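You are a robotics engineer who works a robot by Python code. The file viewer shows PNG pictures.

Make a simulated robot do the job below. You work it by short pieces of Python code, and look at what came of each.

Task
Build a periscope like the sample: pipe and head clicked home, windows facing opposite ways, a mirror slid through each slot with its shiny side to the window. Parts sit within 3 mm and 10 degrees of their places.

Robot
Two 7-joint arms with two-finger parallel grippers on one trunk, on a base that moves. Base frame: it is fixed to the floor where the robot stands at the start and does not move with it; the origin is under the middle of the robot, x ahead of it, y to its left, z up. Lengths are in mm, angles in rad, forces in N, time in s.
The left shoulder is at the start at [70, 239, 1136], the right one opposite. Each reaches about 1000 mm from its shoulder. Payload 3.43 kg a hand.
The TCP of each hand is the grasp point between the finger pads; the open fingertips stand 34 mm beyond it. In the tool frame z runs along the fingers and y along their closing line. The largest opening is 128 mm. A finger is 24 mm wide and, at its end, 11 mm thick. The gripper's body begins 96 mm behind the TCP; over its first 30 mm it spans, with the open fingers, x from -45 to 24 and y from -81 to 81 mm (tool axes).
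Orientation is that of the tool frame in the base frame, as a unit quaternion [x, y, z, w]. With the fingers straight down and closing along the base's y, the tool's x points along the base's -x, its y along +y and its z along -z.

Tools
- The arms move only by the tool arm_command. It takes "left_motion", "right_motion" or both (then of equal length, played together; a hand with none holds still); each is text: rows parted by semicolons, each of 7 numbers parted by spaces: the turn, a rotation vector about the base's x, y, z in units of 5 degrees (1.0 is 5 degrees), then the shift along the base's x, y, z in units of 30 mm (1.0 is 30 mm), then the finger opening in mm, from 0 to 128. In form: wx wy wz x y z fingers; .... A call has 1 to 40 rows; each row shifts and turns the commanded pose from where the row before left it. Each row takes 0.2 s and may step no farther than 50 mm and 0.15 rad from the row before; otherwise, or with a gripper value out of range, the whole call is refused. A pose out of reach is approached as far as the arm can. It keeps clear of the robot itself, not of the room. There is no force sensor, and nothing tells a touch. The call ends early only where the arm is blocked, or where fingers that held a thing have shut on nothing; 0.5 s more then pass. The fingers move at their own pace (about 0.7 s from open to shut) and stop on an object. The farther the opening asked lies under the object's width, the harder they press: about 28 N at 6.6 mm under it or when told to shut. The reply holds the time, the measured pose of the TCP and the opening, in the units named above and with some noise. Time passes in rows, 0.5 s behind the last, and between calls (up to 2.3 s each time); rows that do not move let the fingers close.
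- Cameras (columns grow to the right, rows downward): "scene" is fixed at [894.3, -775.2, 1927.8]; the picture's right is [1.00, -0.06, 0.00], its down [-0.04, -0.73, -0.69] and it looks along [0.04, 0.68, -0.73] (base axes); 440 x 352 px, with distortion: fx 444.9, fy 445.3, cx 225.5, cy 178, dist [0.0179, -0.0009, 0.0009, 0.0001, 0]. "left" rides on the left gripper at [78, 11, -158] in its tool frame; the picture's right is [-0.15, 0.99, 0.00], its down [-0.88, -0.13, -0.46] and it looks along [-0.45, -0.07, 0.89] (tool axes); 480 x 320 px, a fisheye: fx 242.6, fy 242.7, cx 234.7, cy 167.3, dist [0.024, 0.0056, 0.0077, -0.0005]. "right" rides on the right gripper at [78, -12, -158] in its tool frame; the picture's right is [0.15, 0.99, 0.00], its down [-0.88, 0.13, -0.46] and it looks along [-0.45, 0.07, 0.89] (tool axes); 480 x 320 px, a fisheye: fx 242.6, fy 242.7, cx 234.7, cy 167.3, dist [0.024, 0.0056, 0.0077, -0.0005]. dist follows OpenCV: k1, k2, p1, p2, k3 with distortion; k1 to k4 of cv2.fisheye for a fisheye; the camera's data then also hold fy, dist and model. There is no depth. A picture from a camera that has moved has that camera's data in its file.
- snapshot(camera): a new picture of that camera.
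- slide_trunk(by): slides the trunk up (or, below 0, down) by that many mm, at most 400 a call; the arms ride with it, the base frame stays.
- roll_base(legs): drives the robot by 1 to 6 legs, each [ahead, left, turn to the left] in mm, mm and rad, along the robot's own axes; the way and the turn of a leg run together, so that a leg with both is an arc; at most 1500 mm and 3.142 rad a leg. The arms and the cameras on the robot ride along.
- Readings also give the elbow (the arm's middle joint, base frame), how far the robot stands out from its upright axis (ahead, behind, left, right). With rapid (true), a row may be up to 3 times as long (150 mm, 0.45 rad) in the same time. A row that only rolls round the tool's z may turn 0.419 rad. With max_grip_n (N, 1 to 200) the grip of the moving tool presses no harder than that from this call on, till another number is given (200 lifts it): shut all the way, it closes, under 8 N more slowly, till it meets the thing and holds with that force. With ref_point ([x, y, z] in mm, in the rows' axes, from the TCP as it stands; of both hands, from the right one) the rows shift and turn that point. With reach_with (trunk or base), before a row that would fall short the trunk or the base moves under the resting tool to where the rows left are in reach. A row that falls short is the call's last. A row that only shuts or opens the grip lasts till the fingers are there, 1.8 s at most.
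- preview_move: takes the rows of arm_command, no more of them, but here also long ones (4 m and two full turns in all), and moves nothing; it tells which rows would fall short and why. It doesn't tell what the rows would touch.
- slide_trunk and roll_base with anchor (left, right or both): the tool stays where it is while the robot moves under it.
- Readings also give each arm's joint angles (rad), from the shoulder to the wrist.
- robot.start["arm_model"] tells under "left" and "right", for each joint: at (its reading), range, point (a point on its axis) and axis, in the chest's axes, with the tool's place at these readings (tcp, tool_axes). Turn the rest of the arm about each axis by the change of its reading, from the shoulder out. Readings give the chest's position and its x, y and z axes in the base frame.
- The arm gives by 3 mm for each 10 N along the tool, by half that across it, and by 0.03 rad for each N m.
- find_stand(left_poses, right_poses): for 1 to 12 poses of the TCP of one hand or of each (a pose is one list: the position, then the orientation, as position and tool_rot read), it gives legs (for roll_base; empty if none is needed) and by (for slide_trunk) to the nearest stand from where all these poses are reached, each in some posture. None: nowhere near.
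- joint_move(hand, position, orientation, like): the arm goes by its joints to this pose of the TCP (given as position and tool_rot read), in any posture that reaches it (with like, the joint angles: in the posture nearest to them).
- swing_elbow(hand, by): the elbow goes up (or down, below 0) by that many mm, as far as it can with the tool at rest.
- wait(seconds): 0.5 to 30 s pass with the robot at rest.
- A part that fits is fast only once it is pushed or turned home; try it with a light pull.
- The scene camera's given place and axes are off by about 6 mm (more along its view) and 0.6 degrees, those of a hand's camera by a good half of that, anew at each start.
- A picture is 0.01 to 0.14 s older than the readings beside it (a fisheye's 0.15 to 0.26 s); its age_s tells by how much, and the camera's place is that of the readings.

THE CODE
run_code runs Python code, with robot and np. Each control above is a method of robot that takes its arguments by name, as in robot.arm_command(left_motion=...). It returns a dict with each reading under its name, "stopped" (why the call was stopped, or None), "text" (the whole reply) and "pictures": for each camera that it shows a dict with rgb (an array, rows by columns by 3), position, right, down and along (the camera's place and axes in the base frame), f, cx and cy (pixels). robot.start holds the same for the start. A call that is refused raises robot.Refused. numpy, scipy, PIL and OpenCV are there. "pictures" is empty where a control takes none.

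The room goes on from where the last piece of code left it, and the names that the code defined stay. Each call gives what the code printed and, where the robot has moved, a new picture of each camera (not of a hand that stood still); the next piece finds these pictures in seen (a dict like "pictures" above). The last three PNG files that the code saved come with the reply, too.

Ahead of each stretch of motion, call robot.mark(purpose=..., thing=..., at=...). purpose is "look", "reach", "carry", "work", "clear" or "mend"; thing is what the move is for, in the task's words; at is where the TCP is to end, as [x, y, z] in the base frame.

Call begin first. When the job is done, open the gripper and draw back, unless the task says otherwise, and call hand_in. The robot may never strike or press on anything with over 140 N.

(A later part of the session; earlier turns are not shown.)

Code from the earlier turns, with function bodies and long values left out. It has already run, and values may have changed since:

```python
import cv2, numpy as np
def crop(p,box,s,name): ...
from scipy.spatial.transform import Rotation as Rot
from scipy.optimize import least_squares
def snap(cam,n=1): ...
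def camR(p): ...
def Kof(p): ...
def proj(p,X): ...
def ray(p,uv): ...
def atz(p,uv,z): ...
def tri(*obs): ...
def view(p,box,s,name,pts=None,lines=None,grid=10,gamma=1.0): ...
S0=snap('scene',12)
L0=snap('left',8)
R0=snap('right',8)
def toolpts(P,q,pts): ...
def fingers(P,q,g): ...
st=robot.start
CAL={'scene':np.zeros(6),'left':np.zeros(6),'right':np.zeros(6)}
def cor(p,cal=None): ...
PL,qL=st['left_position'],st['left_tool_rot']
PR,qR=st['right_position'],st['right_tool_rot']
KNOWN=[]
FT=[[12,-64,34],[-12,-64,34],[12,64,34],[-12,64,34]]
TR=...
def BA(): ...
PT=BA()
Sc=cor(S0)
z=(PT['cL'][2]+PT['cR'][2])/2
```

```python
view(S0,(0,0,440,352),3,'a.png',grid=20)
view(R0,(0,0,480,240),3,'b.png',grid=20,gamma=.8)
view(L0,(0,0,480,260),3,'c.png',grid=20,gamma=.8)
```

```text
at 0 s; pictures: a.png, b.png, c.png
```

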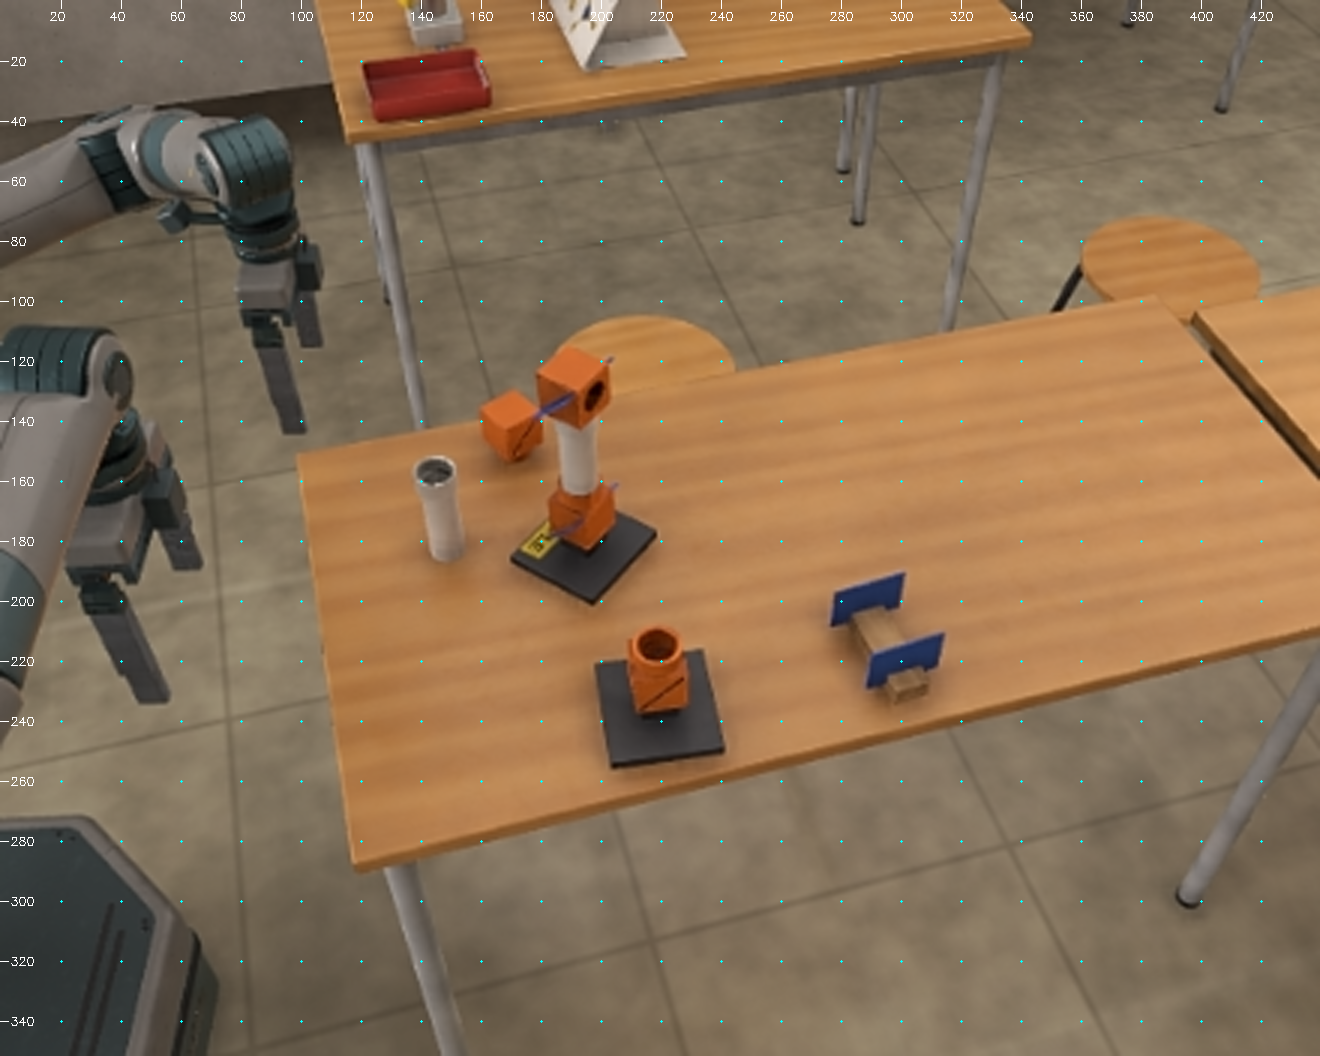

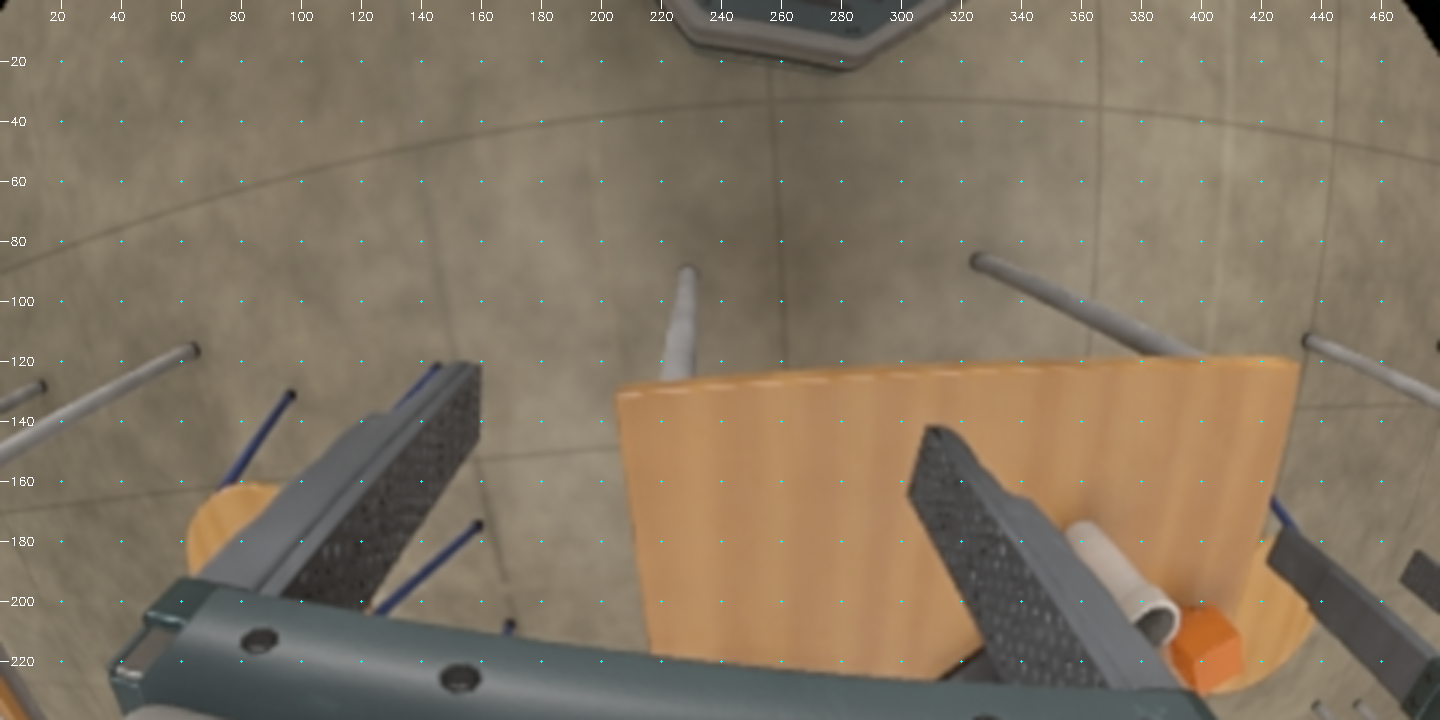

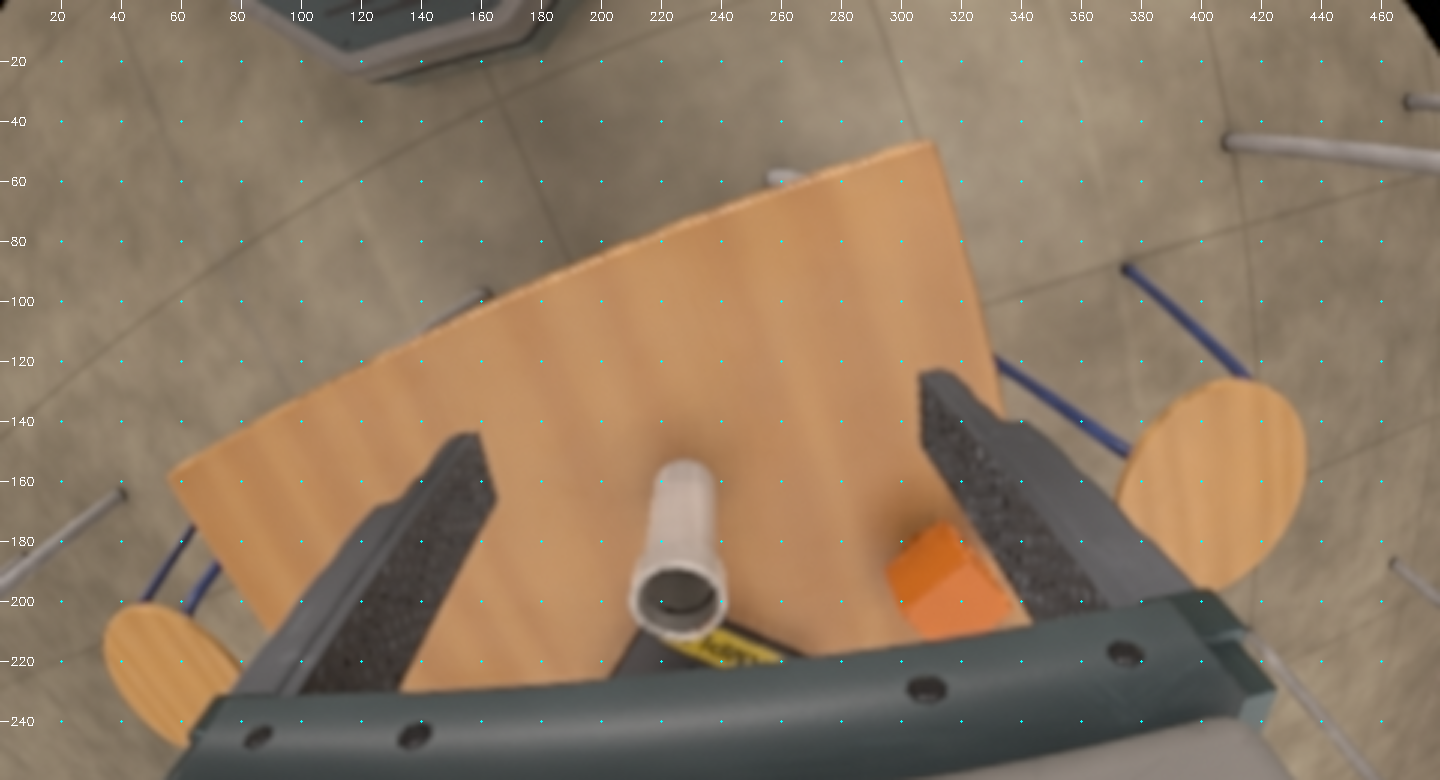

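```python
Sc,Lc,Rc=cor(S0),cor(L0),cor(R0)
print('legs',atz(Rc,[(228.5,90),(325.5,86.5),(64,116.5)],0))
print('stool',atz(Rc,[(96.5,131.5),(145,122),(159,174.5),(169.5,207)],0))
print('far leg',atz(Sc,[(395.5,299.5)],0))
print('base',tri((Rc,(283,19)),(Lc,(175,9)),(Sc,(58,305))), tri((Rc,(232,11)),(Lc,(116,22))))
print(atz(Sc,[(28,272),(58,305)],280),atz(Sc,[(72.5,327)],50))
def Rz(a): return Rot.from_euler('z',a,degrees=True).as_matrix()
def boxpt(c,yaw,l): return np.array(c)+np.array(l,float)@Rz(yaw).T
# sample: x,y,yaw,half,z head top,z foot cube bottom, cube height ; zt
obsS=[((178.3,123.5),(-1,-1),'ht'),((192.3,130.3),(1,-1),'ht'),((202.8,121.3),(1,1),'ht'),((189,114.7),(-1,1),'ht'),((193,143.2),(1,-1),'hb'),((203.3,133.8),(1,1),'hb'),
 ((195.5,183),(1,-1),'fb'),((204.7,174),(1,1),'fb'),((182.2,165.7),(-1,-1),'ft')]
def f(x):
    cx,cy,yaw,h,zh,zf,H,pa,pb,po=x; Z={'ht':zh,'hb':zh-H,'fb':zf,'ft':zf+H}
    r=[proj(Sc,boxpt([cx,cy,Z[k]],yaw,[a*h,b*h,0]))[0]-uv for uv,(a,b),k in obsS]
    r+=[proj(Sc,boxpt([cx,cy,765],yaw,[a*pa,b*pb,0]))[0]-uv for uv,(a,b) in [((169.7,185.5),(-1,-1)),((197,199.7),(1,-1)),((218.6,177),(1,1))]]
    return np.r_[np.concatenate(r),po]
s=least_squares(f,[846,280,-37,25,1000,790,50,60,65,0]); print('sample',s.x,s.fun)
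SAMP=s.x
def f(x):
    cx,cy,yaw,h,zf,pa,pb,zs=x
    r=[proj(Sc,boxpt([cx,cy,765],yaw,[a*pa,b*pb,0]))[0]-uv for uv,(a,b) in [((197.7,220.5),(-1,1)),((233.8,215.8),(1,1)),((241,248.5),(1,-1)),((203,253.8),(-1,-1))]]
    r+=[proj(Sc,boxpt([cx,cy,zf],yaw,[a*h,b*h,0]))[0]-uv for uv,(a,b) in [((211.7,237.2),(-1,-1)),((228.7,235),(1,-1))]]
    r+=[proj(Sc,[cx,cy,zs])[0]-(218.6,214.5)]
    return np.concatenate(r)
s=least_squares(f,[923,49,6,25,790,60,65,860]); print('foot',s.x,s.fun); FOOT=s.x
def onplane(p,uv,P0,n):
    d=ray(p,uv); t=((np.array(P0)-p['position'])@n)/(d@n); return p['position']+d*t[:,None]
n=Rz(FOOT[2])[:,1]; c=np.r_[FOOT[:2],0]
print('slot',(onplane(Sc,[(212.8,236),(227.3,225.5)],c-n*FOOT[3],n)-c)@Rz(FOOT[2]))
```

```text
legs [[  641.64   -77.36     0.  ]
 [  530.08   428.75     0.  ]
 [  881.51 -1075.65     0.  ]]
stool [[ 959.21 -836.36    0.  ]
 [ 870.06 -517.08    0.  ]
 [1193.71 -429.78    0.  ]
 [1429.65 -361.55    0.  ]]
far leg [[1758.8   179.64    0.  ]]
base (array([264.07, 117.01, 202.83]), [16.618282966613254, 10.781131844636866, 11.62199386407218]) (array([ 270.36, -109.55,  240.9 ]), [7.3565396951954485, 7.356539695195454])
[[128.04 243.76 280.  ]
 [282.88  86.28 280.  ]] [[281.93  99.24  50.  ]]
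sample [ 847.04  282.13  -37.49   26.76 1034.87  795.7    53.42   59.05   64.74    0.  ] [ 0.06  0.26 -0.09  0.03 -0.14 -0.36 -0.04 -0.06  0.04  0.07 -0.11  0.07  0.09  0.09  0.1  -0.27  0.08  0.15  0.17 -0.27 -0.14  0.26  0.02 -0.
  0.  ]
foot [923.04  49.55   6.35  26.75 791.59  59.78  64.79 866.3 ] [ 0.05 -0.02 -0.1   0.03  0.09  0.01 -0.06 -0.02 -0.06  0.04 -0.05 -0.04  0.12 -0.  ]
slot [[-23.04 -26.75 797.35]
 [ 22.02 -26.75 841.69]]
at 0 s; pictures: none, as the robot has not moved
```

```python
AM=st['arm_model']
def fk(h,q,full=False):
    m=AM[h]; R=np.eye(3); t=np.zeros(3); pts=[]
    for i in range(7):
        a=np.array(m['axis'][i]);a=a/np.linalg.norm(a); p=np.array(m['point'][i])
        pts.append(R@p+t)
        Ri=cv2.Rodrigues(a*(q[i]-m['at'][i]))[0]; t=t+R@(p-Ri@p); R=R@Ri
    P=R@np.array(m['tcp'])+t; T=R@np.array(m['tool_axes']).T
    return (P,T,np.array(pts)) if full else (P,T)
for h in AM:
    q=np.array(AM[h]['at']); 
    for e in (0.035,.2,.4,.6,.8):
        q[3]=e; P,T,pts=fk(h,q,True); print(h,e,np.linalg.norm(pts[5]-pts[1]))
# mirrors
obsM=[[(277.7,197),(301.3,190.3),(299.3,202),(276.3,208.5)],[(290,217.3),(314.6,210.2),(312,222.3),(288,229.3)]]
def mirpts(c,yaw,L,W,zt): return boxpt([c[0],c[1],zt],yaw,[[-L/2,0,0],[L/2,0,0],[L/2,0,-W],[-L/2,0,-W]])
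for zb in (762,770,780):
    def f(x):
        cx,cy,yaw,L,W,d=x; r=[]
        for sg,o in zip((1,-1),obsM):
            r.append((proj(Sc,mirpts(boxpt([cx,cy,0],yaw,[0,sg*d,0]),yaw,L,W,zb+W))-o).ravel())
        return np.concatenate(r)
    s=least_squares(f,[1176,120,17,86,56,45]); print(zb,s.x,np.abs(s.fun).max())
# base outline from the two hand cameras
for z in (0,60,120,240):
    print(z,atz(Rc,[(230,15),(284,23.5),(217,0),(320,0)],z)[:,:2].round(),atz(Lc,[(124,27.5),(178,15),(82,0),(186,7)],z)[:,:2].round(),atz(Sc,[(72.5,327),(66,314),(28,272),(0,271)],z)[:,:2].round())
print(robot.preview_move(right_motion='0 0 0 1 1 -2 100')['text'])
```

```text
left 0.035 765.9939802059449
left 0.2 767.7167534396837
left 0.4 762.9047526274419
left 0.6 750.5813716016759
left 0.8 730.8753533120936
right 0.035 766.0251046165924
right 0.2 767.7506953500849
right 0.4 762.9421059245082
right 0.6 750.6221050525032
right 0.8 730.9194172686254
762 [1174.7   115.37   17.09   86.02   61.44   45.24] 0.34856074905286505
770 [1172.76  109.24   17.09   85.43   61.02   44.93] 0.34856075114885243
780 [1170.33  101.57   17.09   84.69   60.49   44.55] 0.3485606919589941
0 [[ 260. -124.]
 [ 256.  144.]
 [ 192. -198.]
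 [  88.  305.]] [[ 248. -184.]
 [ 258.   94.]
 [  27. -392.]
 [ 227.  137.]] [[ 266.  123.]
 [ 225.  187.]
 [  -1.  418.]
 [-139.  431.]]
60 [[ 269. -122.]
 [ 265.  133.]
 [ 204. -192.]
 [ 105.  286.]] [[ 259. -158.]
 [ 269.  106.]
 [  50. -355.]
 [ 240.  147.]] [[ 285.   95.]
 [ 246.  157.]
 [  26.  380.]
 [-107.  393.]]
120 [[ 278. -120.]
 [ 274.  123.]
 [ 216. -187.]
 [ 122.  268.]] [[ 271. -132.]
 [ 280.  118.]
 [  73. -319.]
 [ 253.  157.]] [[305.  66.]
 [266. 126.]
 [ 54. 343.]
 [-75. 356.]]
240 [[ 295. -116.]
 [ 291.  101.]
 [ 240. -176.]
 [ 156.  231.]] [[ 295.  -80.]
 [ 303.  142.]
 [ 119. -245.]
 [ 279.  177.]] [[343.  10.]
 [308.  66.]
 [110. 269.]
 [-11. 280.]]
every row is in reach
at 0 s; pictures: scene
```

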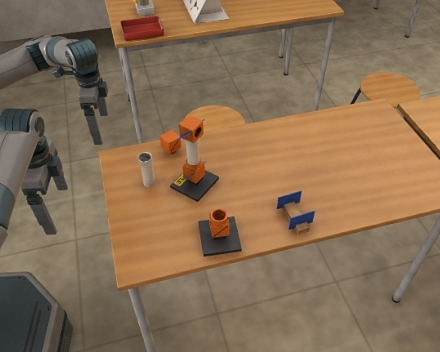

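```python
def unit(v): v=np.array(v,float); return v/np.linalg.norm(v)
def frame(z,x):
    z=unit(z); x=unit(np.array(x)-z*(np.array(x)@z)); return np.stack([x,np.cross(z,x),z],1)
def down(yaw,tilt=0):
    t=np.radians(tilt); return Rz(yaw)@frame([np.sin(t),0,-np.cos(t)],[-np.cos(t),0,-np.sin(t)])
def swivel(pts):
    s,e,w=pts[1],pts[3],pts[5]; a=unit(w-s); up=unit(np.array([0,0,1])-a*a[2]); lf=np.cross(up,a); d=e-s
    return np.degrees(np.arctan2(d@lf,-(d@up)))   # 0 = elbow down, +90 = to the left
def ik(h,P,T,stand,sw,q0=None,tries=10,zc=1136):
    Rb=Rz(stand[2]); o=np.array([stand[0],stand[1],zc-4])+Rb@[8,0,0]
    Pl=Rb.T@(np.array(P)-o); Tl=Rb.T@T; rg=np.array(AM[h]['range']); sols=[]
    def f(q):
        p,t,pts=fk(h,q,True); return np.r_[(p-Pl)/100,cv2.Rodrigues(t@Tl.T)[0].ravel(),np.radians((swivel(pts)-sw+180)%360-180)*.3]
    rs=np.random.RandomState(0)
    for k in range(tries):
        q=np.array(AM[h]['at'] if q0 is None else q0,float)
        if k: q[4:]=rs.uniform(rg[4:,0],rg[4:,1])*.9; q[:4]+=rs.randn(4)*.3
        s=least_squares(f,np.clip(q,rg[:,0]+1e-3,rg[:,1]-1e-3),bounds=(rg[:,0],rg[:,1]),max_nfev=40)
        if s.cost<1e-6 and not any(np.abs(s.x-z[0]).max()<.05 for z in sols):
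            sols.append((s.x,fk(h,s.x,True)[2]@Rb.T+o))
    return sols
for h in AM: print(h,swivel(fk(h,AM[h]['at'],True)[2]))
def rep(name,h,P,T,stand,zc=1136,sws=(60,90,120)):
    print(name)
    for sw in sws:
        for q,pts in ik(h,P,T,stand,sw if h=='left' else -sw,zc=zc,tries=6): print('  ',sw,q,'elb',pts[3].round(),'wr',pts[5].round())
W=np.array([0,0,1.]); U=Rz(6.35)[:,0]; V=Rz(6.35)[:,1]; Sd=unit(U+W); Nn=unit(W-U); M=Rz(17.09)[:,0]
S1=(0,0,0); S2=(520,-420,78)
rep('pipe','right',[685,289,872],down(25,22),S1)
rep('head','left',[757,452,825],down(43.5),S1)
rep('pipe in','right',[923,49,990],down(50,22),S2)
rep('head in','left',[923,49,1060],down(6.35),S2)
def mg(l,s_,a):
    a=np.radians(a); return frame(np.cos(a)*l-np.sin(a)*s_,np.sin(a)*l+np.cos(a)*s_)
cA=boxpt([1173,110,800],17.09,[0,45,0]); cB=boxpt([1173,110,800],17.09,[0,-45,0])
rep('A near','right',cA-50*M+20*W,mg(M,W,70),S2)
rep('B near','right',cB-50*M+20*W,mg(M,W,70),S2)
rep('B far','right',cB+50*M+20*W,mg(-M,W,75),S2)
cF=np.array([923,49.5,820]); cH=np.array([923,49.5,1006])
rep('foot pre','right',cF-140*V+20*Sd,mg(V,Sd,70),S2)
rep('head pre iii','right',cH-140*V+20*Sd,mg(V,Sd,75),S2)
rep('head pre ii','right',cH+140*V+20*Sd,mg(-V,Sd,75),S2)
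```

```text
left 70.35930482154916
right -91.40051430304825
pipe
   90 [ 1.51 -0.38 -1.61  0.84 -1.88  1.25 -2.3 ] elb [ 459.  -53. 1109.] wr [ 605.  252. 1091.]
   90 [ 1.51 -0.38 -1.61  0.84  1.26 -1.25  0.84] elb [ 459.  -53. 1109.] wr [ 605.  252. 1091.]
head
   60 [ 1.21  0.62 -0.9   0.89 -2.08  1.72 -2.25] elb [ 421.  467. 1026.] wr [ 757.  452. 1061.]
   60 [ 1.21  0.62 -0.9   0.89  1.06 -1.72  0.89] elb [ 421.  467. 1026.] wr [ 757.  452. 1061.]
   90 [ 1.45  0.69 -1.53  0.89 -1.62  1.48 -2.18] elb [ 422.  486. 1092.] wr [ 757.  452. 1061.]
   90 [ 1.45  0.69 -1.53  0.89  1.52 -1.48  0.96] elb [ 422.  486. 1092.] wr [ 757.  452. 1061.]
   120 [ 1.69  0.64 -2.17  0.89 -1.15  1.24 -2.23] elb [ 434.  471. 1158.] wr [ 757.  452. 1061.]
   120 [ 1.69  0.64 -2.17  0.89  2.   -1.24  0.91] elb [ 434.  471. 1158.] wr [ 757.  452. 1061.]
pipe in
   90 [ 1.77  0.95 -1.58  2.25 -1.76  1.69 -1.39] elb [1149. -203. 1188.] wr [ 866.  -19. 1209.]
   90 [ 1.77  0.95 -1.58  2.25  1.38 -1.69  1.76] elb [1149. -203. 1187.] wr [ 866.  -19. 1209.]
   120 [ 2.36  0.78 -2.37  2.25 -1.64  1.19 -1.32] elb [1100. -222. 1344.] wr [ 866.  -19. 1209.]
   120 [ 2.36  0.78 -2.37  2.25  1.5  -1.19  1.82] elb [1100. -222. 1344.] wr [ 866.  -19. 1209.]
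head in
A near
   60 [ 0.9   0.8  -0.73  1.6  -2.4   1.86  1.49] elb [1111. -204.  956.] wr [1035.  114. 1042.]
   60 [ 0.9   0.8  -0.73  1.6   0.74 -1.86 -1.65] elb [1111. -204.  956.] wr [1035.  115. 1042.]
   90 [ 1.36  0.95 -1.5   1.6  -2.04  1.53  1.74] elb [1149. -202. 1078.] wr [1035.  115. 1042.]
   90 [ 1.36  0.95 -1.5   1.6   1.1  -1.53 -1.4 ] elb [1149. -202. 1078.] wr [1035.  115. 1042.]
   120 [ 1.86  0.84 -2.3   1.6  -1.75  1.14  1.87] elb [1128. -170. 1199.] wr [1035.  115. 1042.]
   120 [ 1.86  0.84 -2.3   1.6   1.4  -1.14 -1.27] elb [1128. -170. 1199.] wr [1035.  115. 1042.]
B near
   60 [ 0.66  0.93 -0.51  1.83 -2.37  1.91  1.48] elb [1137. -285.  940.] wr [1061.   28. 1042.]
   60 [ 0.66  0.93 -0.51  1.83  0.77 -1.91 -1.67] elb [1137. -285.  940.] wr [1061.   29. 1042.]
   90 [ 1.26  1.15 -1.41  1.83 -2.07  1.55  1.75] elb [1181. -286. 1076.] wr [1061.   28. 1042.]
   90 [ 1.26  1.15 -1.41  1.83  1.08 -1.55 -1.39] elb [1181. -286. 1075.] wr [1061.   29. 1042.]
   120 [ 2.    1.02 -2.45  1.83 -1.84  1.12  1.93] elb [1164. -245. 1211.] wr [1061.   28. 1042.]
   120 [ 2.    1.02 -2.45  1.83  1.3  -1.12 -1.22] elb [1164. -245. 1211.] wr [1061.   29. 1042.]
B far
   60 [ 1.1   0.88 -0.75  0.84 -1.89  1.86 -2.23] elb [1135. -199. 1023.] wr [1292.  100. 1048.]
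   60 [ 1.1   0.88 -0.75  0.84  1.26 -1.86  0.91] elb [1135. -198. 1023.] wr [1292.  100. 1048.]
   90 [ 1.38  0.96 -1.46  0.84 -1.41  1.62 -2.21] elb [1151. -206. 1085.] wr [1292.  100. 1048.]
   90 [ 1.38  0.96 -1.46  0.84  1.73 -1.62  0.93] elb [1151. -205. 1085.] wr [1292.  100. 1048.]
   120 [ 1.68  0.91 -2.19  0.84 -0.94  1.41 -2.3 ] elb [1145. -189. 1146.] wr [1292.  100. 1048.]
   120 [ 1.68  0.91 -2.19  0.84  2.2  -1.41  0.84] elb [1145. -188. 1146.] wr [1292.  100. 1048.]
foot pre
   60 [-0.14  0.96  0.25  2.09 -1.34  1.48  0.23] elb [1119. -474.  892.] wr [1117. -151.  991.]
   90 [-0.29  1.36  0.05  2.09 -1.1   1.02  0.05] elb [1181. -480. 1037.] wr [1117. -151.  991.]
head pre iii
   60 [ 0.27  1.24  0.15  2.11 -0.98  1.57  0.51] elb [1183. -417. 1013.] wr [1120. -131. 1181.]
   90 [ 0.15  1.64 -0.07  2.11 -0.74  1.19  0.19] elb [1194. -460. 1166.] wr [1120. -131. 1181.]
   120 [-0.05  2.04 -0.21  2.11 -0.33  0.93 -0.3 ] elb [1156. -438. 1318.] wr [1120. -131. 1181.]
   120 [-0.06  2.04 -0.21  2.11  2.82 -0.94  2.84] elb [1156. -438. 1318.] wr [1120. -131. 1181.]
head pre ii
   90 [ 1.64  0.55 -1.59  0.76  2.38 -1.95 -0.04] elb [1043.  -67. 1160.] wr [1075.  269. 1181.]
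   120 [ 1.83  0.5  -2.18  0.76 -0.35  1.84  2.91] elb [1028.  -64. 1215.] wr [1075.  269. 1181.]
   120 [ 1.83  0.5  -2.18  0.76  2.79 -1.84 -0.23] elb [1028.  -64. 1215.] wr [1075.  269. 1181.]
at 0 s; pictures: none, as the robot has not moved
```

```python
OCT=np.array([[295,120],[120,295],[-120,295],[-295,120],[-295,-120],[-120,-295],[120,-295],[295,-120]],float)
def clear(stand):
    poly=(OCT@Rz(stand[2])[:2,:2].T+stand[:2]).astype(np.float32)
    return [round(-cv2.pointPolygonTest(poly,p,True)-r) for p,r in [((642,-77),20),((870,-517),15),((881,-1075),20)]]
for S2 in [(520,-410,68),(525,-420,70)]:
    print(S2,clear(S2))
    rep('head in','left',[923,49,1060],down(6.35),S2,sws=(90,115))
    rep('head in 180','left',[923,49,1060],down(186.35),S2,sws=(90,115))
    rep('B far','right',cB+50*M+20*W,mg(-M,W,75),S2,sws=(90,))
    rep('B far80','right',cB+48*M+20*W,mg(-M,W,80),S2,sws=(90,))
rep('head 180','left',[757,452,825],down(223.5),S1,sws=(90,))
rep('pipe','right',[685,289,872],down(35,22),S1,sws=(80,90,100))
rep('pipe','right',[685,289,872],down(55,22),S1,sws=(80,90,100))
```

```text
(520, -410, 68) [39, 55, 440]
head in
   90 [ 1.78 -0.22 -1.41  1.1  -1.43  1.76 -2.87] elb [ 593.   71. 1227.] wr [ 923.   49. 1296.]
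   90 [ 1.78 -0.22 -1.41  1.1   1.71 -1.76  0.28] elb [ 593.   71. 1227.] wr [ 923.   49. 1296.]
   115 [ 1.99 -0.22 -1.75  1.1  -1.08  1.53 -2.95] elb [ 585.   49. 1296.] wr [ 923.   49. 1296.]
   115 [ 1.99 -0.22 -1.75  1.1   2.06 -1.53  0.2 ] elb [ 585.   49. 1296.] wr [ 923.   49. 1296.]
head in 180
   90 [ 1.78 -0.22 -1.41  1.1  -1.43  1.76  0.28] elb [ 593.   71. 1227.] wr [ 923.   49. 1296.]
   115 [ 1.99 -0.22 -1.75  1.1  -1.08  1.53  0.2 ] elb [ 585.   49. 1296.] wr [ 923.   49. 1296.]
B far
   90 [ 1.43  0.66 -1.52  0.61 -1.41  1.64 -2.31] elb [1122. -190. 1085.] wr [1292.  100. 1048.]
   90 [ 1.43  0.66 -1.52  0.61  1.73 -1.64  0.83] elb [1122. -190. 1085.] wr [1292.  100. 1048.]
B far80
   90 [ 1.43  0.73 -1.52  0.81 -1.48  1.57 -2.18] elb [1139. -216. 1087.] wr [1271.   93. 1052.]
   90 [ 1.43  0.73 -1.52  0.8   1.67 -1.57  0.96] elb [1139. -216. 1087.] wr [1271.   93. 1052.]
(525, -420, 70) [47, 47, 431]
head in
   90 [ 1.79 -0.25 -1.41  1.05 -1.44  1.77 -2.92] elb [ 592.   54. 1226.] wr [ 923.   49. 1296.]
   90 [ 1.79 -0.25 -1.41  1.05  1.7  -1.77  0.23] elb [ 592.   54. 1226.] wr [ 923.   49. 1296.]
   115 [ 1.98 -0.26 -1.75  1.05 -1.08  1.54 -2.99] elb [ 585.   34. 1292.] wr [ 923.   49. 1296.]
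   115 [ 1.98 -0.26 -1.75  1.05  2.06 -1.54  0.15] elb [ 585.   34. 1292.] wr [ 923.   49. 1296.]
head in 180
   90 [ 1.79 -0.26 -1.41  1.05 -1.44  1.77  0.23] elb [ 592.   54. 1226.] wr [ 923.   49. 1296.]
   115 [ 1.98 -0.26 -1.75  1.05 -1.08  1.54  0.15] elb [ 585.   34. 1292.] wr [ 923.   49. 1296.]
B far
   90 [ 1.43  0.7  -1.51  0.64 -1.41  1.64 -2.28] elb [1130. -195. 1085.] wr [1292.  100. 1048.]
   90 [ 1.42  0.7  -1.51  0.64  1.73 -1.64  0.86] elb [1130. -194. 1085.] wr [1292.  100. 1048.]
B far80
   90 [ 1.42  0.77 -1.51  0.83 -1.48  1.57 -2.16] elb [1146. -219. 1087.] wr [1271.   93. 1052.]
   90 [ 1.42  0.77 -1.51  0.83  1.67 -1.57  0.98] elb [1145. -219. 1087.] wr [1271.   93. 1052.]
head 180
   90 [ 1.45  0.69 -1.53  0.89 -1.62  1.48  0.96] elb [ 422.  486. 1092.] wr [ 757.  452. 1061.]
   90 [ 1.45  0.69 -1.53  0.89  1.52 -1.48 -2.18] elb [ 422.  486. 1092.] wr [ 757.  452. 1061.]
pipe
   80 [ 1.44 -0.35 -1.47  0.87 -1.97  1.28 -2.52] elb [ 463.  -65. 1086.] wr [ 613.  238. 1091.]
   80 [ 1.44 -0.35 -1.47  0.87  1.17 -1.29  0.62] elb [ 463.  -65. 1086.] wr [ 613.  238. 1091.]
   90 [ 1.51 -0.34 -1.61  0.87 -1.83  1.21 -2.49] elb [ 465.  -65. 1109.] wr [ 613.  238. 1091.]
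   90 [ 1.51 -0.34 -1.61  0.87  1.31 -1.21  0.65] elb [ 465.  -65. 1109.] wr [ 613.  238. 1091.]
   100 [ 1.58 -0.35 -1.75  0.87 -1.68  1.13 -2.47] elb [ 465.  -63. 1131.] wr [ 613.  238. 1091.]
   100 [ 1.58 -0.35 -1.75  0.87  1.46 -1.13  0.67] elb [ 464.  -63. 1131.] wr [ 613.  238. 1091.]
pipe
   80 [ 1.44 -0.31 -1.47  0.85 -1.83  1.22 -2.94] elb [ 468.  -78. 1087.] wr [ 634.  217. 1091.]
   80 [ 1.44 -0.31 -1.47  0.85  1.31 -1.22  0.21] elb [ 468.  -78. 1087.] wr [ 634.  217. 1091.]
   90 [ 1.51 -0.31 -1.61  0.85 -1.68  1.14 -2.92] elb [ 471.  -79. 1109.] wr [ 634.  217. 1091.]
   90 [ 1.51 -0.31 -1.61  0.85  1.46 -1.14  0.22] elb [ 471.  -79. 1109.] wr [ 634.  217. 1091.]
   100 [ 1.58 -0.32 -1.75  0.85 -1.53  1.06 -2.92] elb [ 470.  -76. 1131.] wr [ 634.  217. 1091.]
   100 [ 1.58 -0.32 -1.75  0.85  1.62 -1.06  0.22] elb [ 470.  -76. 1131.] wr [ 634.  217. 1091.]
at 0 s; pictures: none, as the robot has not moved
```

```python
from scipy.interpolate import PchipInterpolator
CMD={h:[np.array(st[h+'_position'],float),down(0),128.] for h in ('left','right')}
LAST=st
def rv(T): return Rot.from_matrix(T).as_rotvec()
def path(start,wps,n=None,v=42.,w=.135,smooth=.12,ramp=.2):
    """wps: list of (P,T,grip); returns n poses on a corner-rounded path with eased speed"""
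    pts=[start]+[(np.array(p,float),t,float(g)) for p,t,g in wps]
    d=[max(np.linalg.norm(b[0]-a[0])/v,np.linalg.norm(rv(b[1]@a[1].T))/w,1e-3) for a,b in zip(pts[:-1],pts[1:])]
    s=np.r_[0,np.cumsum(d)]; tot=s[-1]
    if n is None: n=max(2,int(np.ceil(tot/(1-ramp))))
    PP=np.array([p[0] for p in pts])
    def lin(x): return np.array([np.interp(x,s,PP[:,k]) for k in range(3)]).T
    out=[]
    for i in range(1,n+1):
        t=i/n; a=ramp
        e=(t*t/(2*a) if t<a else (t-a/2 if t<1-a else 1-a-(1-t)**2/(2*a)))/(1-a); x=e*tot
        k=min(np.searchsorted(s,x,'right')-1,len(d)-1); f=(x-s[k])/d[k]
        T=Rot.from_rotvec(f*rv(pts[k+1][1]@pts[k][1].T)).as_matrix()@pts[k][1]
        hw=min(smooth*tot,x,tot-x); P=lin(np.linspace(x-hw,x+hw,15)).mean(0)
        out.append((P,T,pts[k][2]+f*(pts[k+1][2]-pts[k][2])))
    return out
def rows(start,poses):
    o=[];a=start
    for b in poses:
        o.append(' '.join('%.4f'%x for x in np.r_[np.degrees(rv(b[1]@a[1].T))/5,(b[0]-a[0])/30])+' %.1f'%b[2]); a=b
    return '; '.join(o)
def pose(h,r=None):
    r=r or LAST; return np.array(r[h+'_position'],float),Rot.from_quat(r[h+'_tool_rot']).as_matrix()
def report(r,hs=('left','right')):
    print('t',r['time_s'],'stopped',r['stopped'])
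    for h in hs:
        P,T=pose(h,r); print(h,P,'err',P-CMD[h][0],'rot err deg',np.degrees(rv(T@CMD[h][1].T)),'gap',r[h+'_finger_gap'],'q',r[h+'_joint angles'],'elb',r[h+'_elbow'])
def go(left=None,right=None,preview=False,**kw):
    global LAST
    pl={h:list(p) for h,p in (('left',left),('right',right)) if p}
    n=max(len(p) for p in pl.values())
    for p in pl.values(): p+= [p[-1]]*(n-len(p))
    a={h+'_motion':rows(CMD[h],p) for h,p in pl.items()}
    if preview: print(n,'rows:',robot.preview_move(**a)['text']); return
    r=robot.arm_command(**a,**kw); LAST=r
    for h,p in pl.items(): CMD[h]=[p[-1][0].copy(),p[-1][1].copy(),p[-1][2]]
    report(r,pl.keys())
    if r['stopped']: print(r['text'])
    return r
def hold(h,g,n=1): return [(CMD[h][0].copy(),CMD[h][1].copy(),float(g))]*n
def look(cam,n=8):
    p=snap(cam,n); p['cam']=cam
    if cam!='scene': p['tool']=pose(cam); p['cmd']=(CMD[cam][0].copy(),CMD[cam][1].copy())
    return p
# loose head from scene + left
def f(x):
    cx,cy,yaw,zt=x; h=26.75
    r=[proj(Sc,boxpt([cx,cy,zt],yaw,[a*h,b*h,c*2*h]))[0]-uv for uv,(a,b,c) in [((159.3,135.5),(-1,1,0)),((168.7,142.4),(-1,-1,0)),((170.5,129),(1,1,0)),((180.7,146.7),(1,-1,-1))]]
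    r+=[(proj(Lc,boxpt([cx,cy,zt],yaw,[a*h,b*h,c*2*h]))[0]-uv)*.6 for uv,(a,b,c) in [((321.5,187.5),(-1,1,0)),((301.3,204),(-1,-1,0)),((337.5,202),(1,1,0)),((313.5,173),(-1,1,-1)),((294.5,189.5),(-1,-1,-1))]]
    return np.concatenate(r)
s=least_squares(f,[757,452,43,830]); print('head',s.x,s.fun); HEAD=s.x
TP=down(35,28); PIPE=np.array([685.3,289,875.])
hy=HEAD[2]+180
pl=path(CMD['left'],[([640,420,1000],down(hy/2),105),([HEAD[0],HEAD[1],895],down(hy),85)],n=33,w=.145,ramp=.15,smooth=.3)
pr=path(CMD['right'],[([560,90,1060],down(20,14),100),(PIPE-TP[:,2]*75,TP,80)],n=33,smooth=.3)
go(pl,pr,preview=True)
go(pl+path(pl[-1],[([HEAD[0],HEAD[1],825],down(hy),85)]),pr+path(pr[-1],[(PIPE,TP,80)]),preview=True)
```

```text
head [759.8  452.28  40.49 830.39] [ 0.01  0.08 -0.26  0.4   0.18  0.    0.12 -0.08  0.34 -0.56 -0.61  0.77  0.37  0.02  0.26 -0.34 -0.04  0.21]
33 rows: every row is in reach
36 rows: every row is in reach
at 0 s; pictures: scene
```

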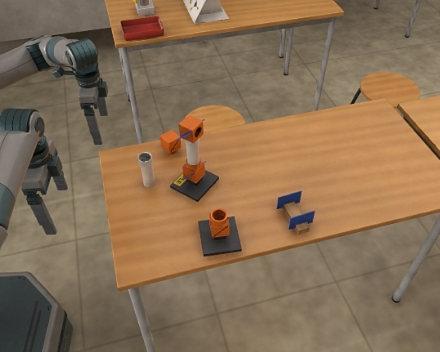

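```python
robot.mark(purpose='reach',thing='pipe (right hand) and head (left hand)',at=PIPE.tolist())
r=go(pl,pr)
L1,R1,S1p=look('left'),look('right'),look('scene')
def circ(c,r,T=np.eye(3),n=40):
    a=np.linspace(0,2*np.pi,n); return np.array(c)+r*(np.cos(a)[:,None]*T[:,0]+np.sin(a)[:,None]*T[:,1])
def cube(c,T,h=26.75):
    c=np.array(c,float); L=[]
    for z in (-1,1): L.append(c+h*np.array([[-1,-1,z],[1,-1,z],[1,1,z],[-1,1,z],[-1,-1,z]])@T.T)
    for a in (-1,1):
        for b in (-1,1): L.append(c+h*np.array([[a,b,-1],[a,b,1]])@T.T)
    return L
view(cor(L1),(160,80,320,210),7,'a.png',lines=cube([HEAD[0],HEAD[1],HEAD[3]-26.75],Rz(HEAD[2])))
view(cor(R1),(160,60,320,210),6,'b.png',lines=[circ([685.3,289,886],22),circ([685.3,289,757],19.5)])
```

```text
t 8.2 stopped None
left [758.5 451.6 894.6] err [-1.3  -0.68 -0.4 ] rot err deg [-0.15  0.07  0.  ] gap 85.5 q [1.55, 0.698, -1.52, 0.918, -1.607, 1.588, 0.925] elb [420.7, 490.2, 1131.5]
right [655.1 269.3 943.5] err [-1.36  0.5   2.28] rot err deg [-0.1   0.19 -0.21] gap 80.0 q [1.639, -0.19, -1.614, 1.257, -1.873, 1.22, -2.229] elb [482.7, -123.2, 1163.8]
at 8 s; pictures: scene, right, left, a.png, b.png
```

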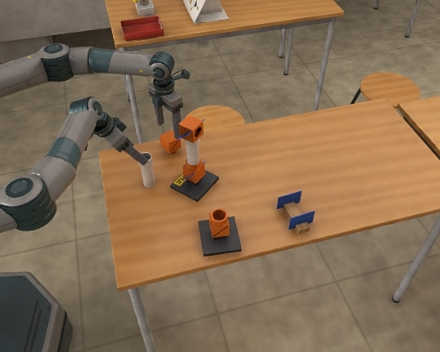

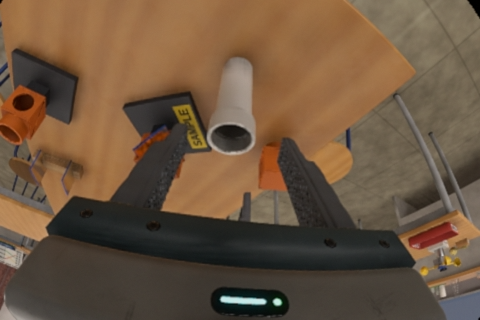

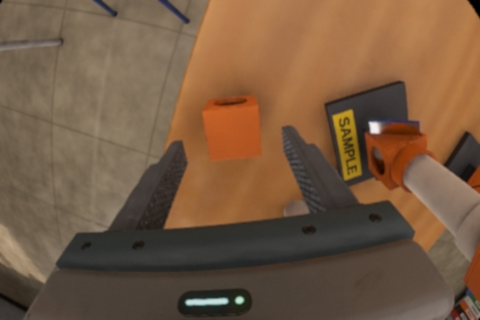

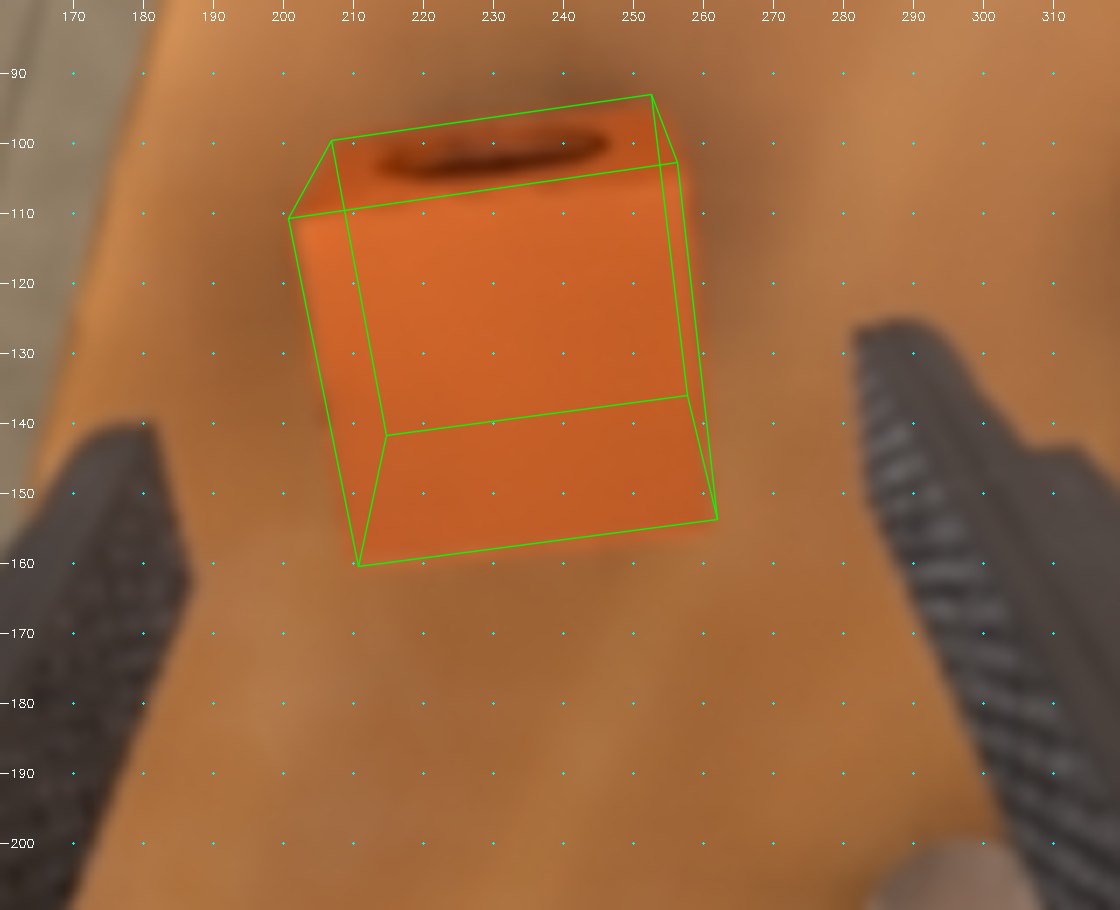

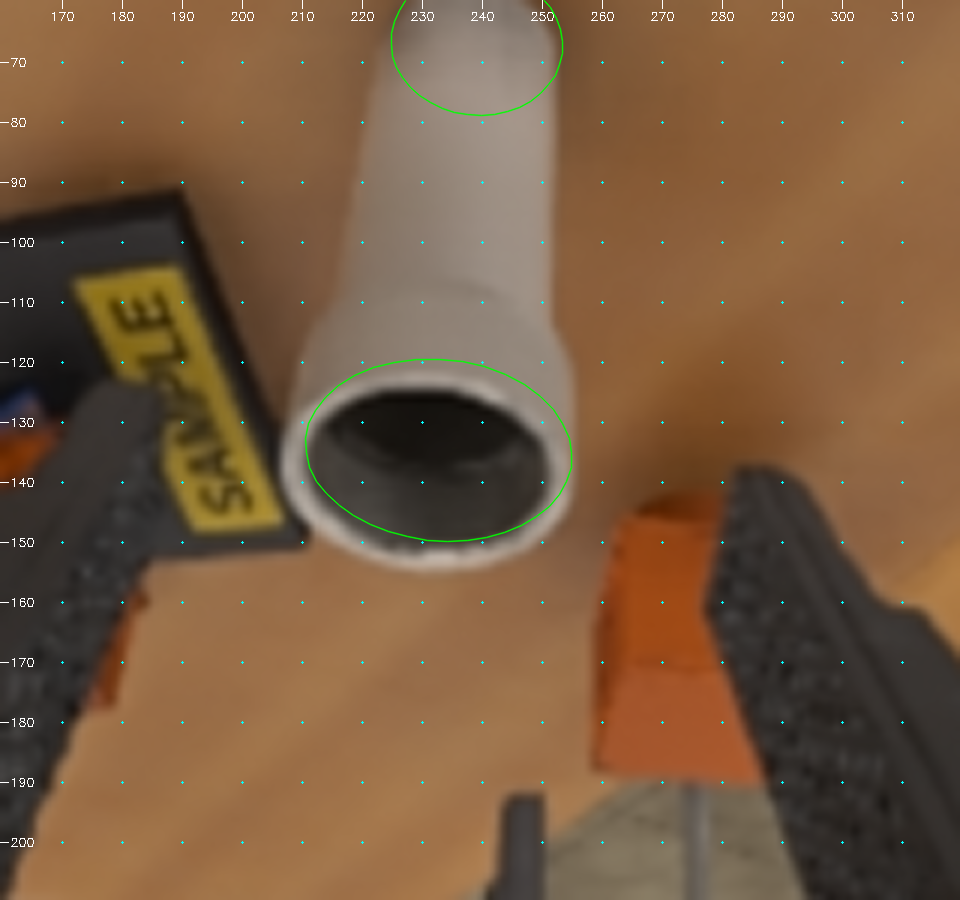

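```python
view(R1,(0,35,110,205),7,'a.png',gamma=.7)
view(R1,(110,45,300,200),6,'b.png',gamma=.7)
view(L1,(315,70,480,260),6,'c.png',gamma=.7)
```

```text
at 8 s; pictures: a.png, b.png, c.png
```

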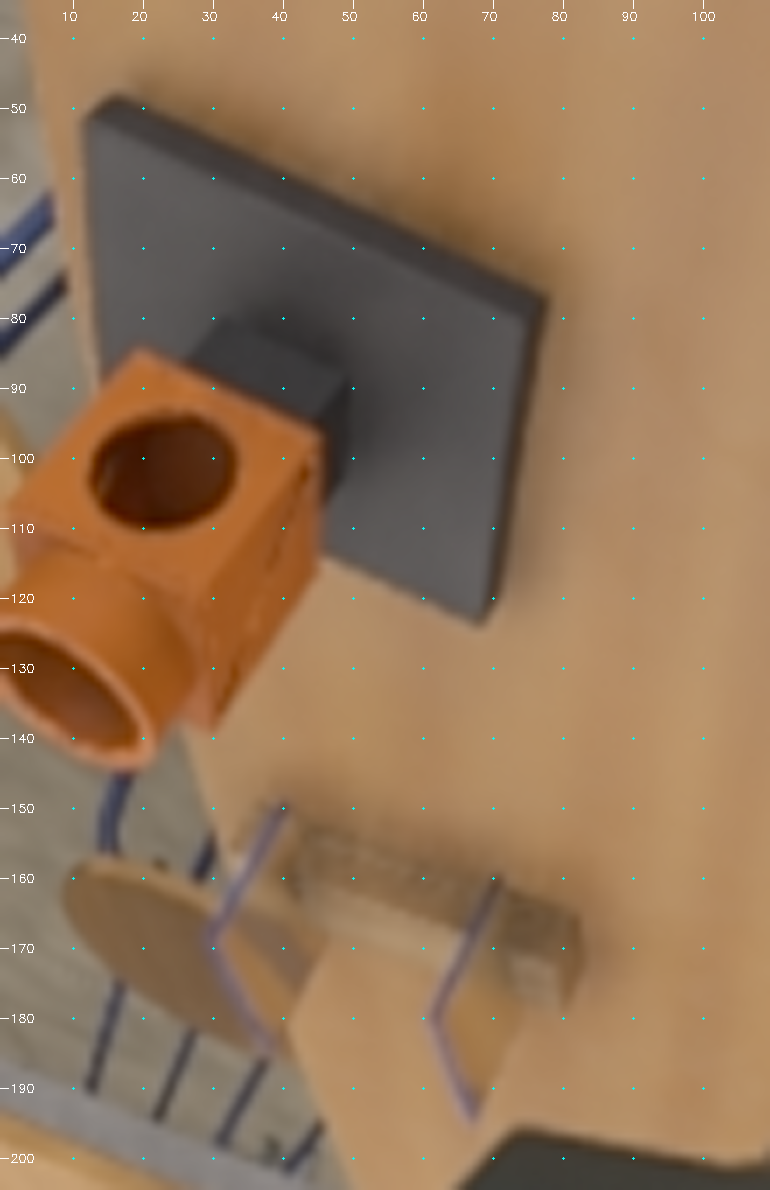

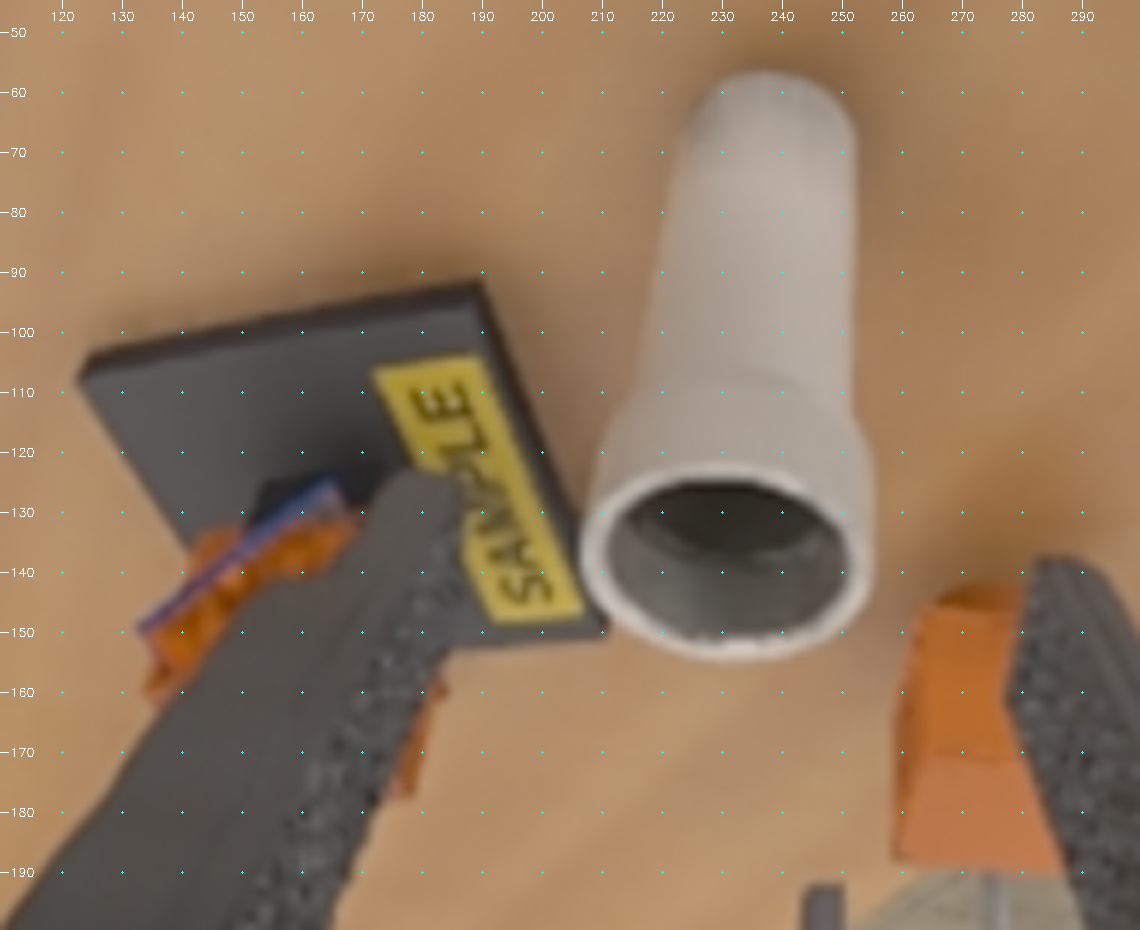

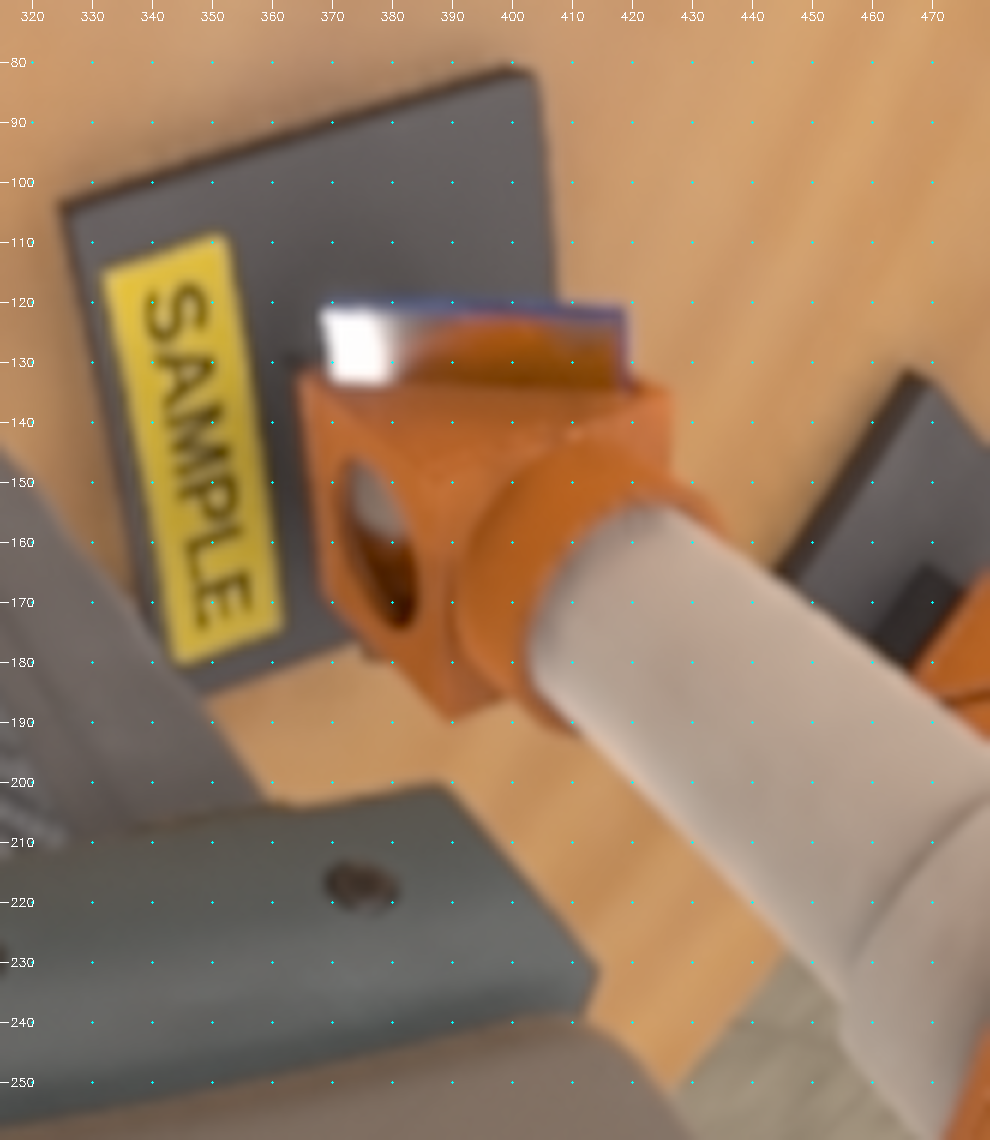

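```python
L0['tool']=pose('left',st);R0['tool']=pose('right',st)
L0['cmd']=(np.array(PL),down(0));R0['cmd']=(np.array(PR),down(0))
for p in (L0,L1,R0,R1):
    for k in ('tool','cmd'):
        P,T=p[k]; print(p['cam'],k,T.T@(p['position']-P),Rot.from_matrix(T.T@camR(p)).as_euler('ZXY',degrees=True))
print(seen['left']['position'],L1['position'],r['pictures'].keys(),[r['pictures'][k]['position'] for k in r['pictures']])
print(r['text'])
```

```text
left tool [  77.32   11.18 -158.77] [ 98.37 -27.16   0.1 ]
left cmd [  77.    11.5 -158.9] [ 98.31 -27.06  -0.04]
left tool [  78.33   13.   -161.39] [ 98.41 -27.11  -0.1 ]
left cmd [  77.32   12.47 -160.8 ] [ 98.45 -27.24   0.  ]
right tool [  77.5    -9.83 -157.96] [ 81.65 -27.05   0.14]
right cmd [  77.5   -9.2 -158. ] [ 81.53 -27.02  -0.11]
right tool [  77.91  -10.54 -157.83] [ 81.57 -27.1    0.03]
right cmd [  77.03   -8.87 -160.53] [ 81.75 -26.88  -0.02]
[ 826.7  493.  1055.8] [ 826.7  493.  1055.8] dict_keys([]) []
time_s: 8.2
left_position: [758.5, 451.6, 894.6]
left_tool_rot: [0.938, 0.346, -0.001, 0.001]
left_finger_gap: 85.5
left_joint angles: [1.55, 0.698, -1.52, 0.918, -1.607, 1.588, 0.925]
left_elbow: [420.7, 490.2, 1131.5]
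right_position: [655.1, 269.3, 943.5]
right_tool_rot: [-0.29, 0.926, 0.072, 0.229]
right_finger_gap: 80.0
right_joint angles: [1.639, -0.19, -1.614, 1.257, -1.873, 1.22, -2.229]
right_elbow: [482.7, -123.2, 1163.8]
left joints allow a turn about the tool's z of: [3.84, -2.094]
right joints allow a turn about the tool's z of: [5.411, -0.698]
trunk travel left (down, up): [-616.0, 324.0]
robot x, y, heading: [-1.4, 2.2, 0.001]
stands out: [850.0, 299.0, 562.0, 307.0]
chest position: [5.3, 2.2, 1136.2]
chest axes: [[1.0, 0.0, -0.005], [0.0, 1.0, -0.0022], [0.005, 0.0022, 1.0]]
at 8 s; pictures: none, as the robot has not moved
```

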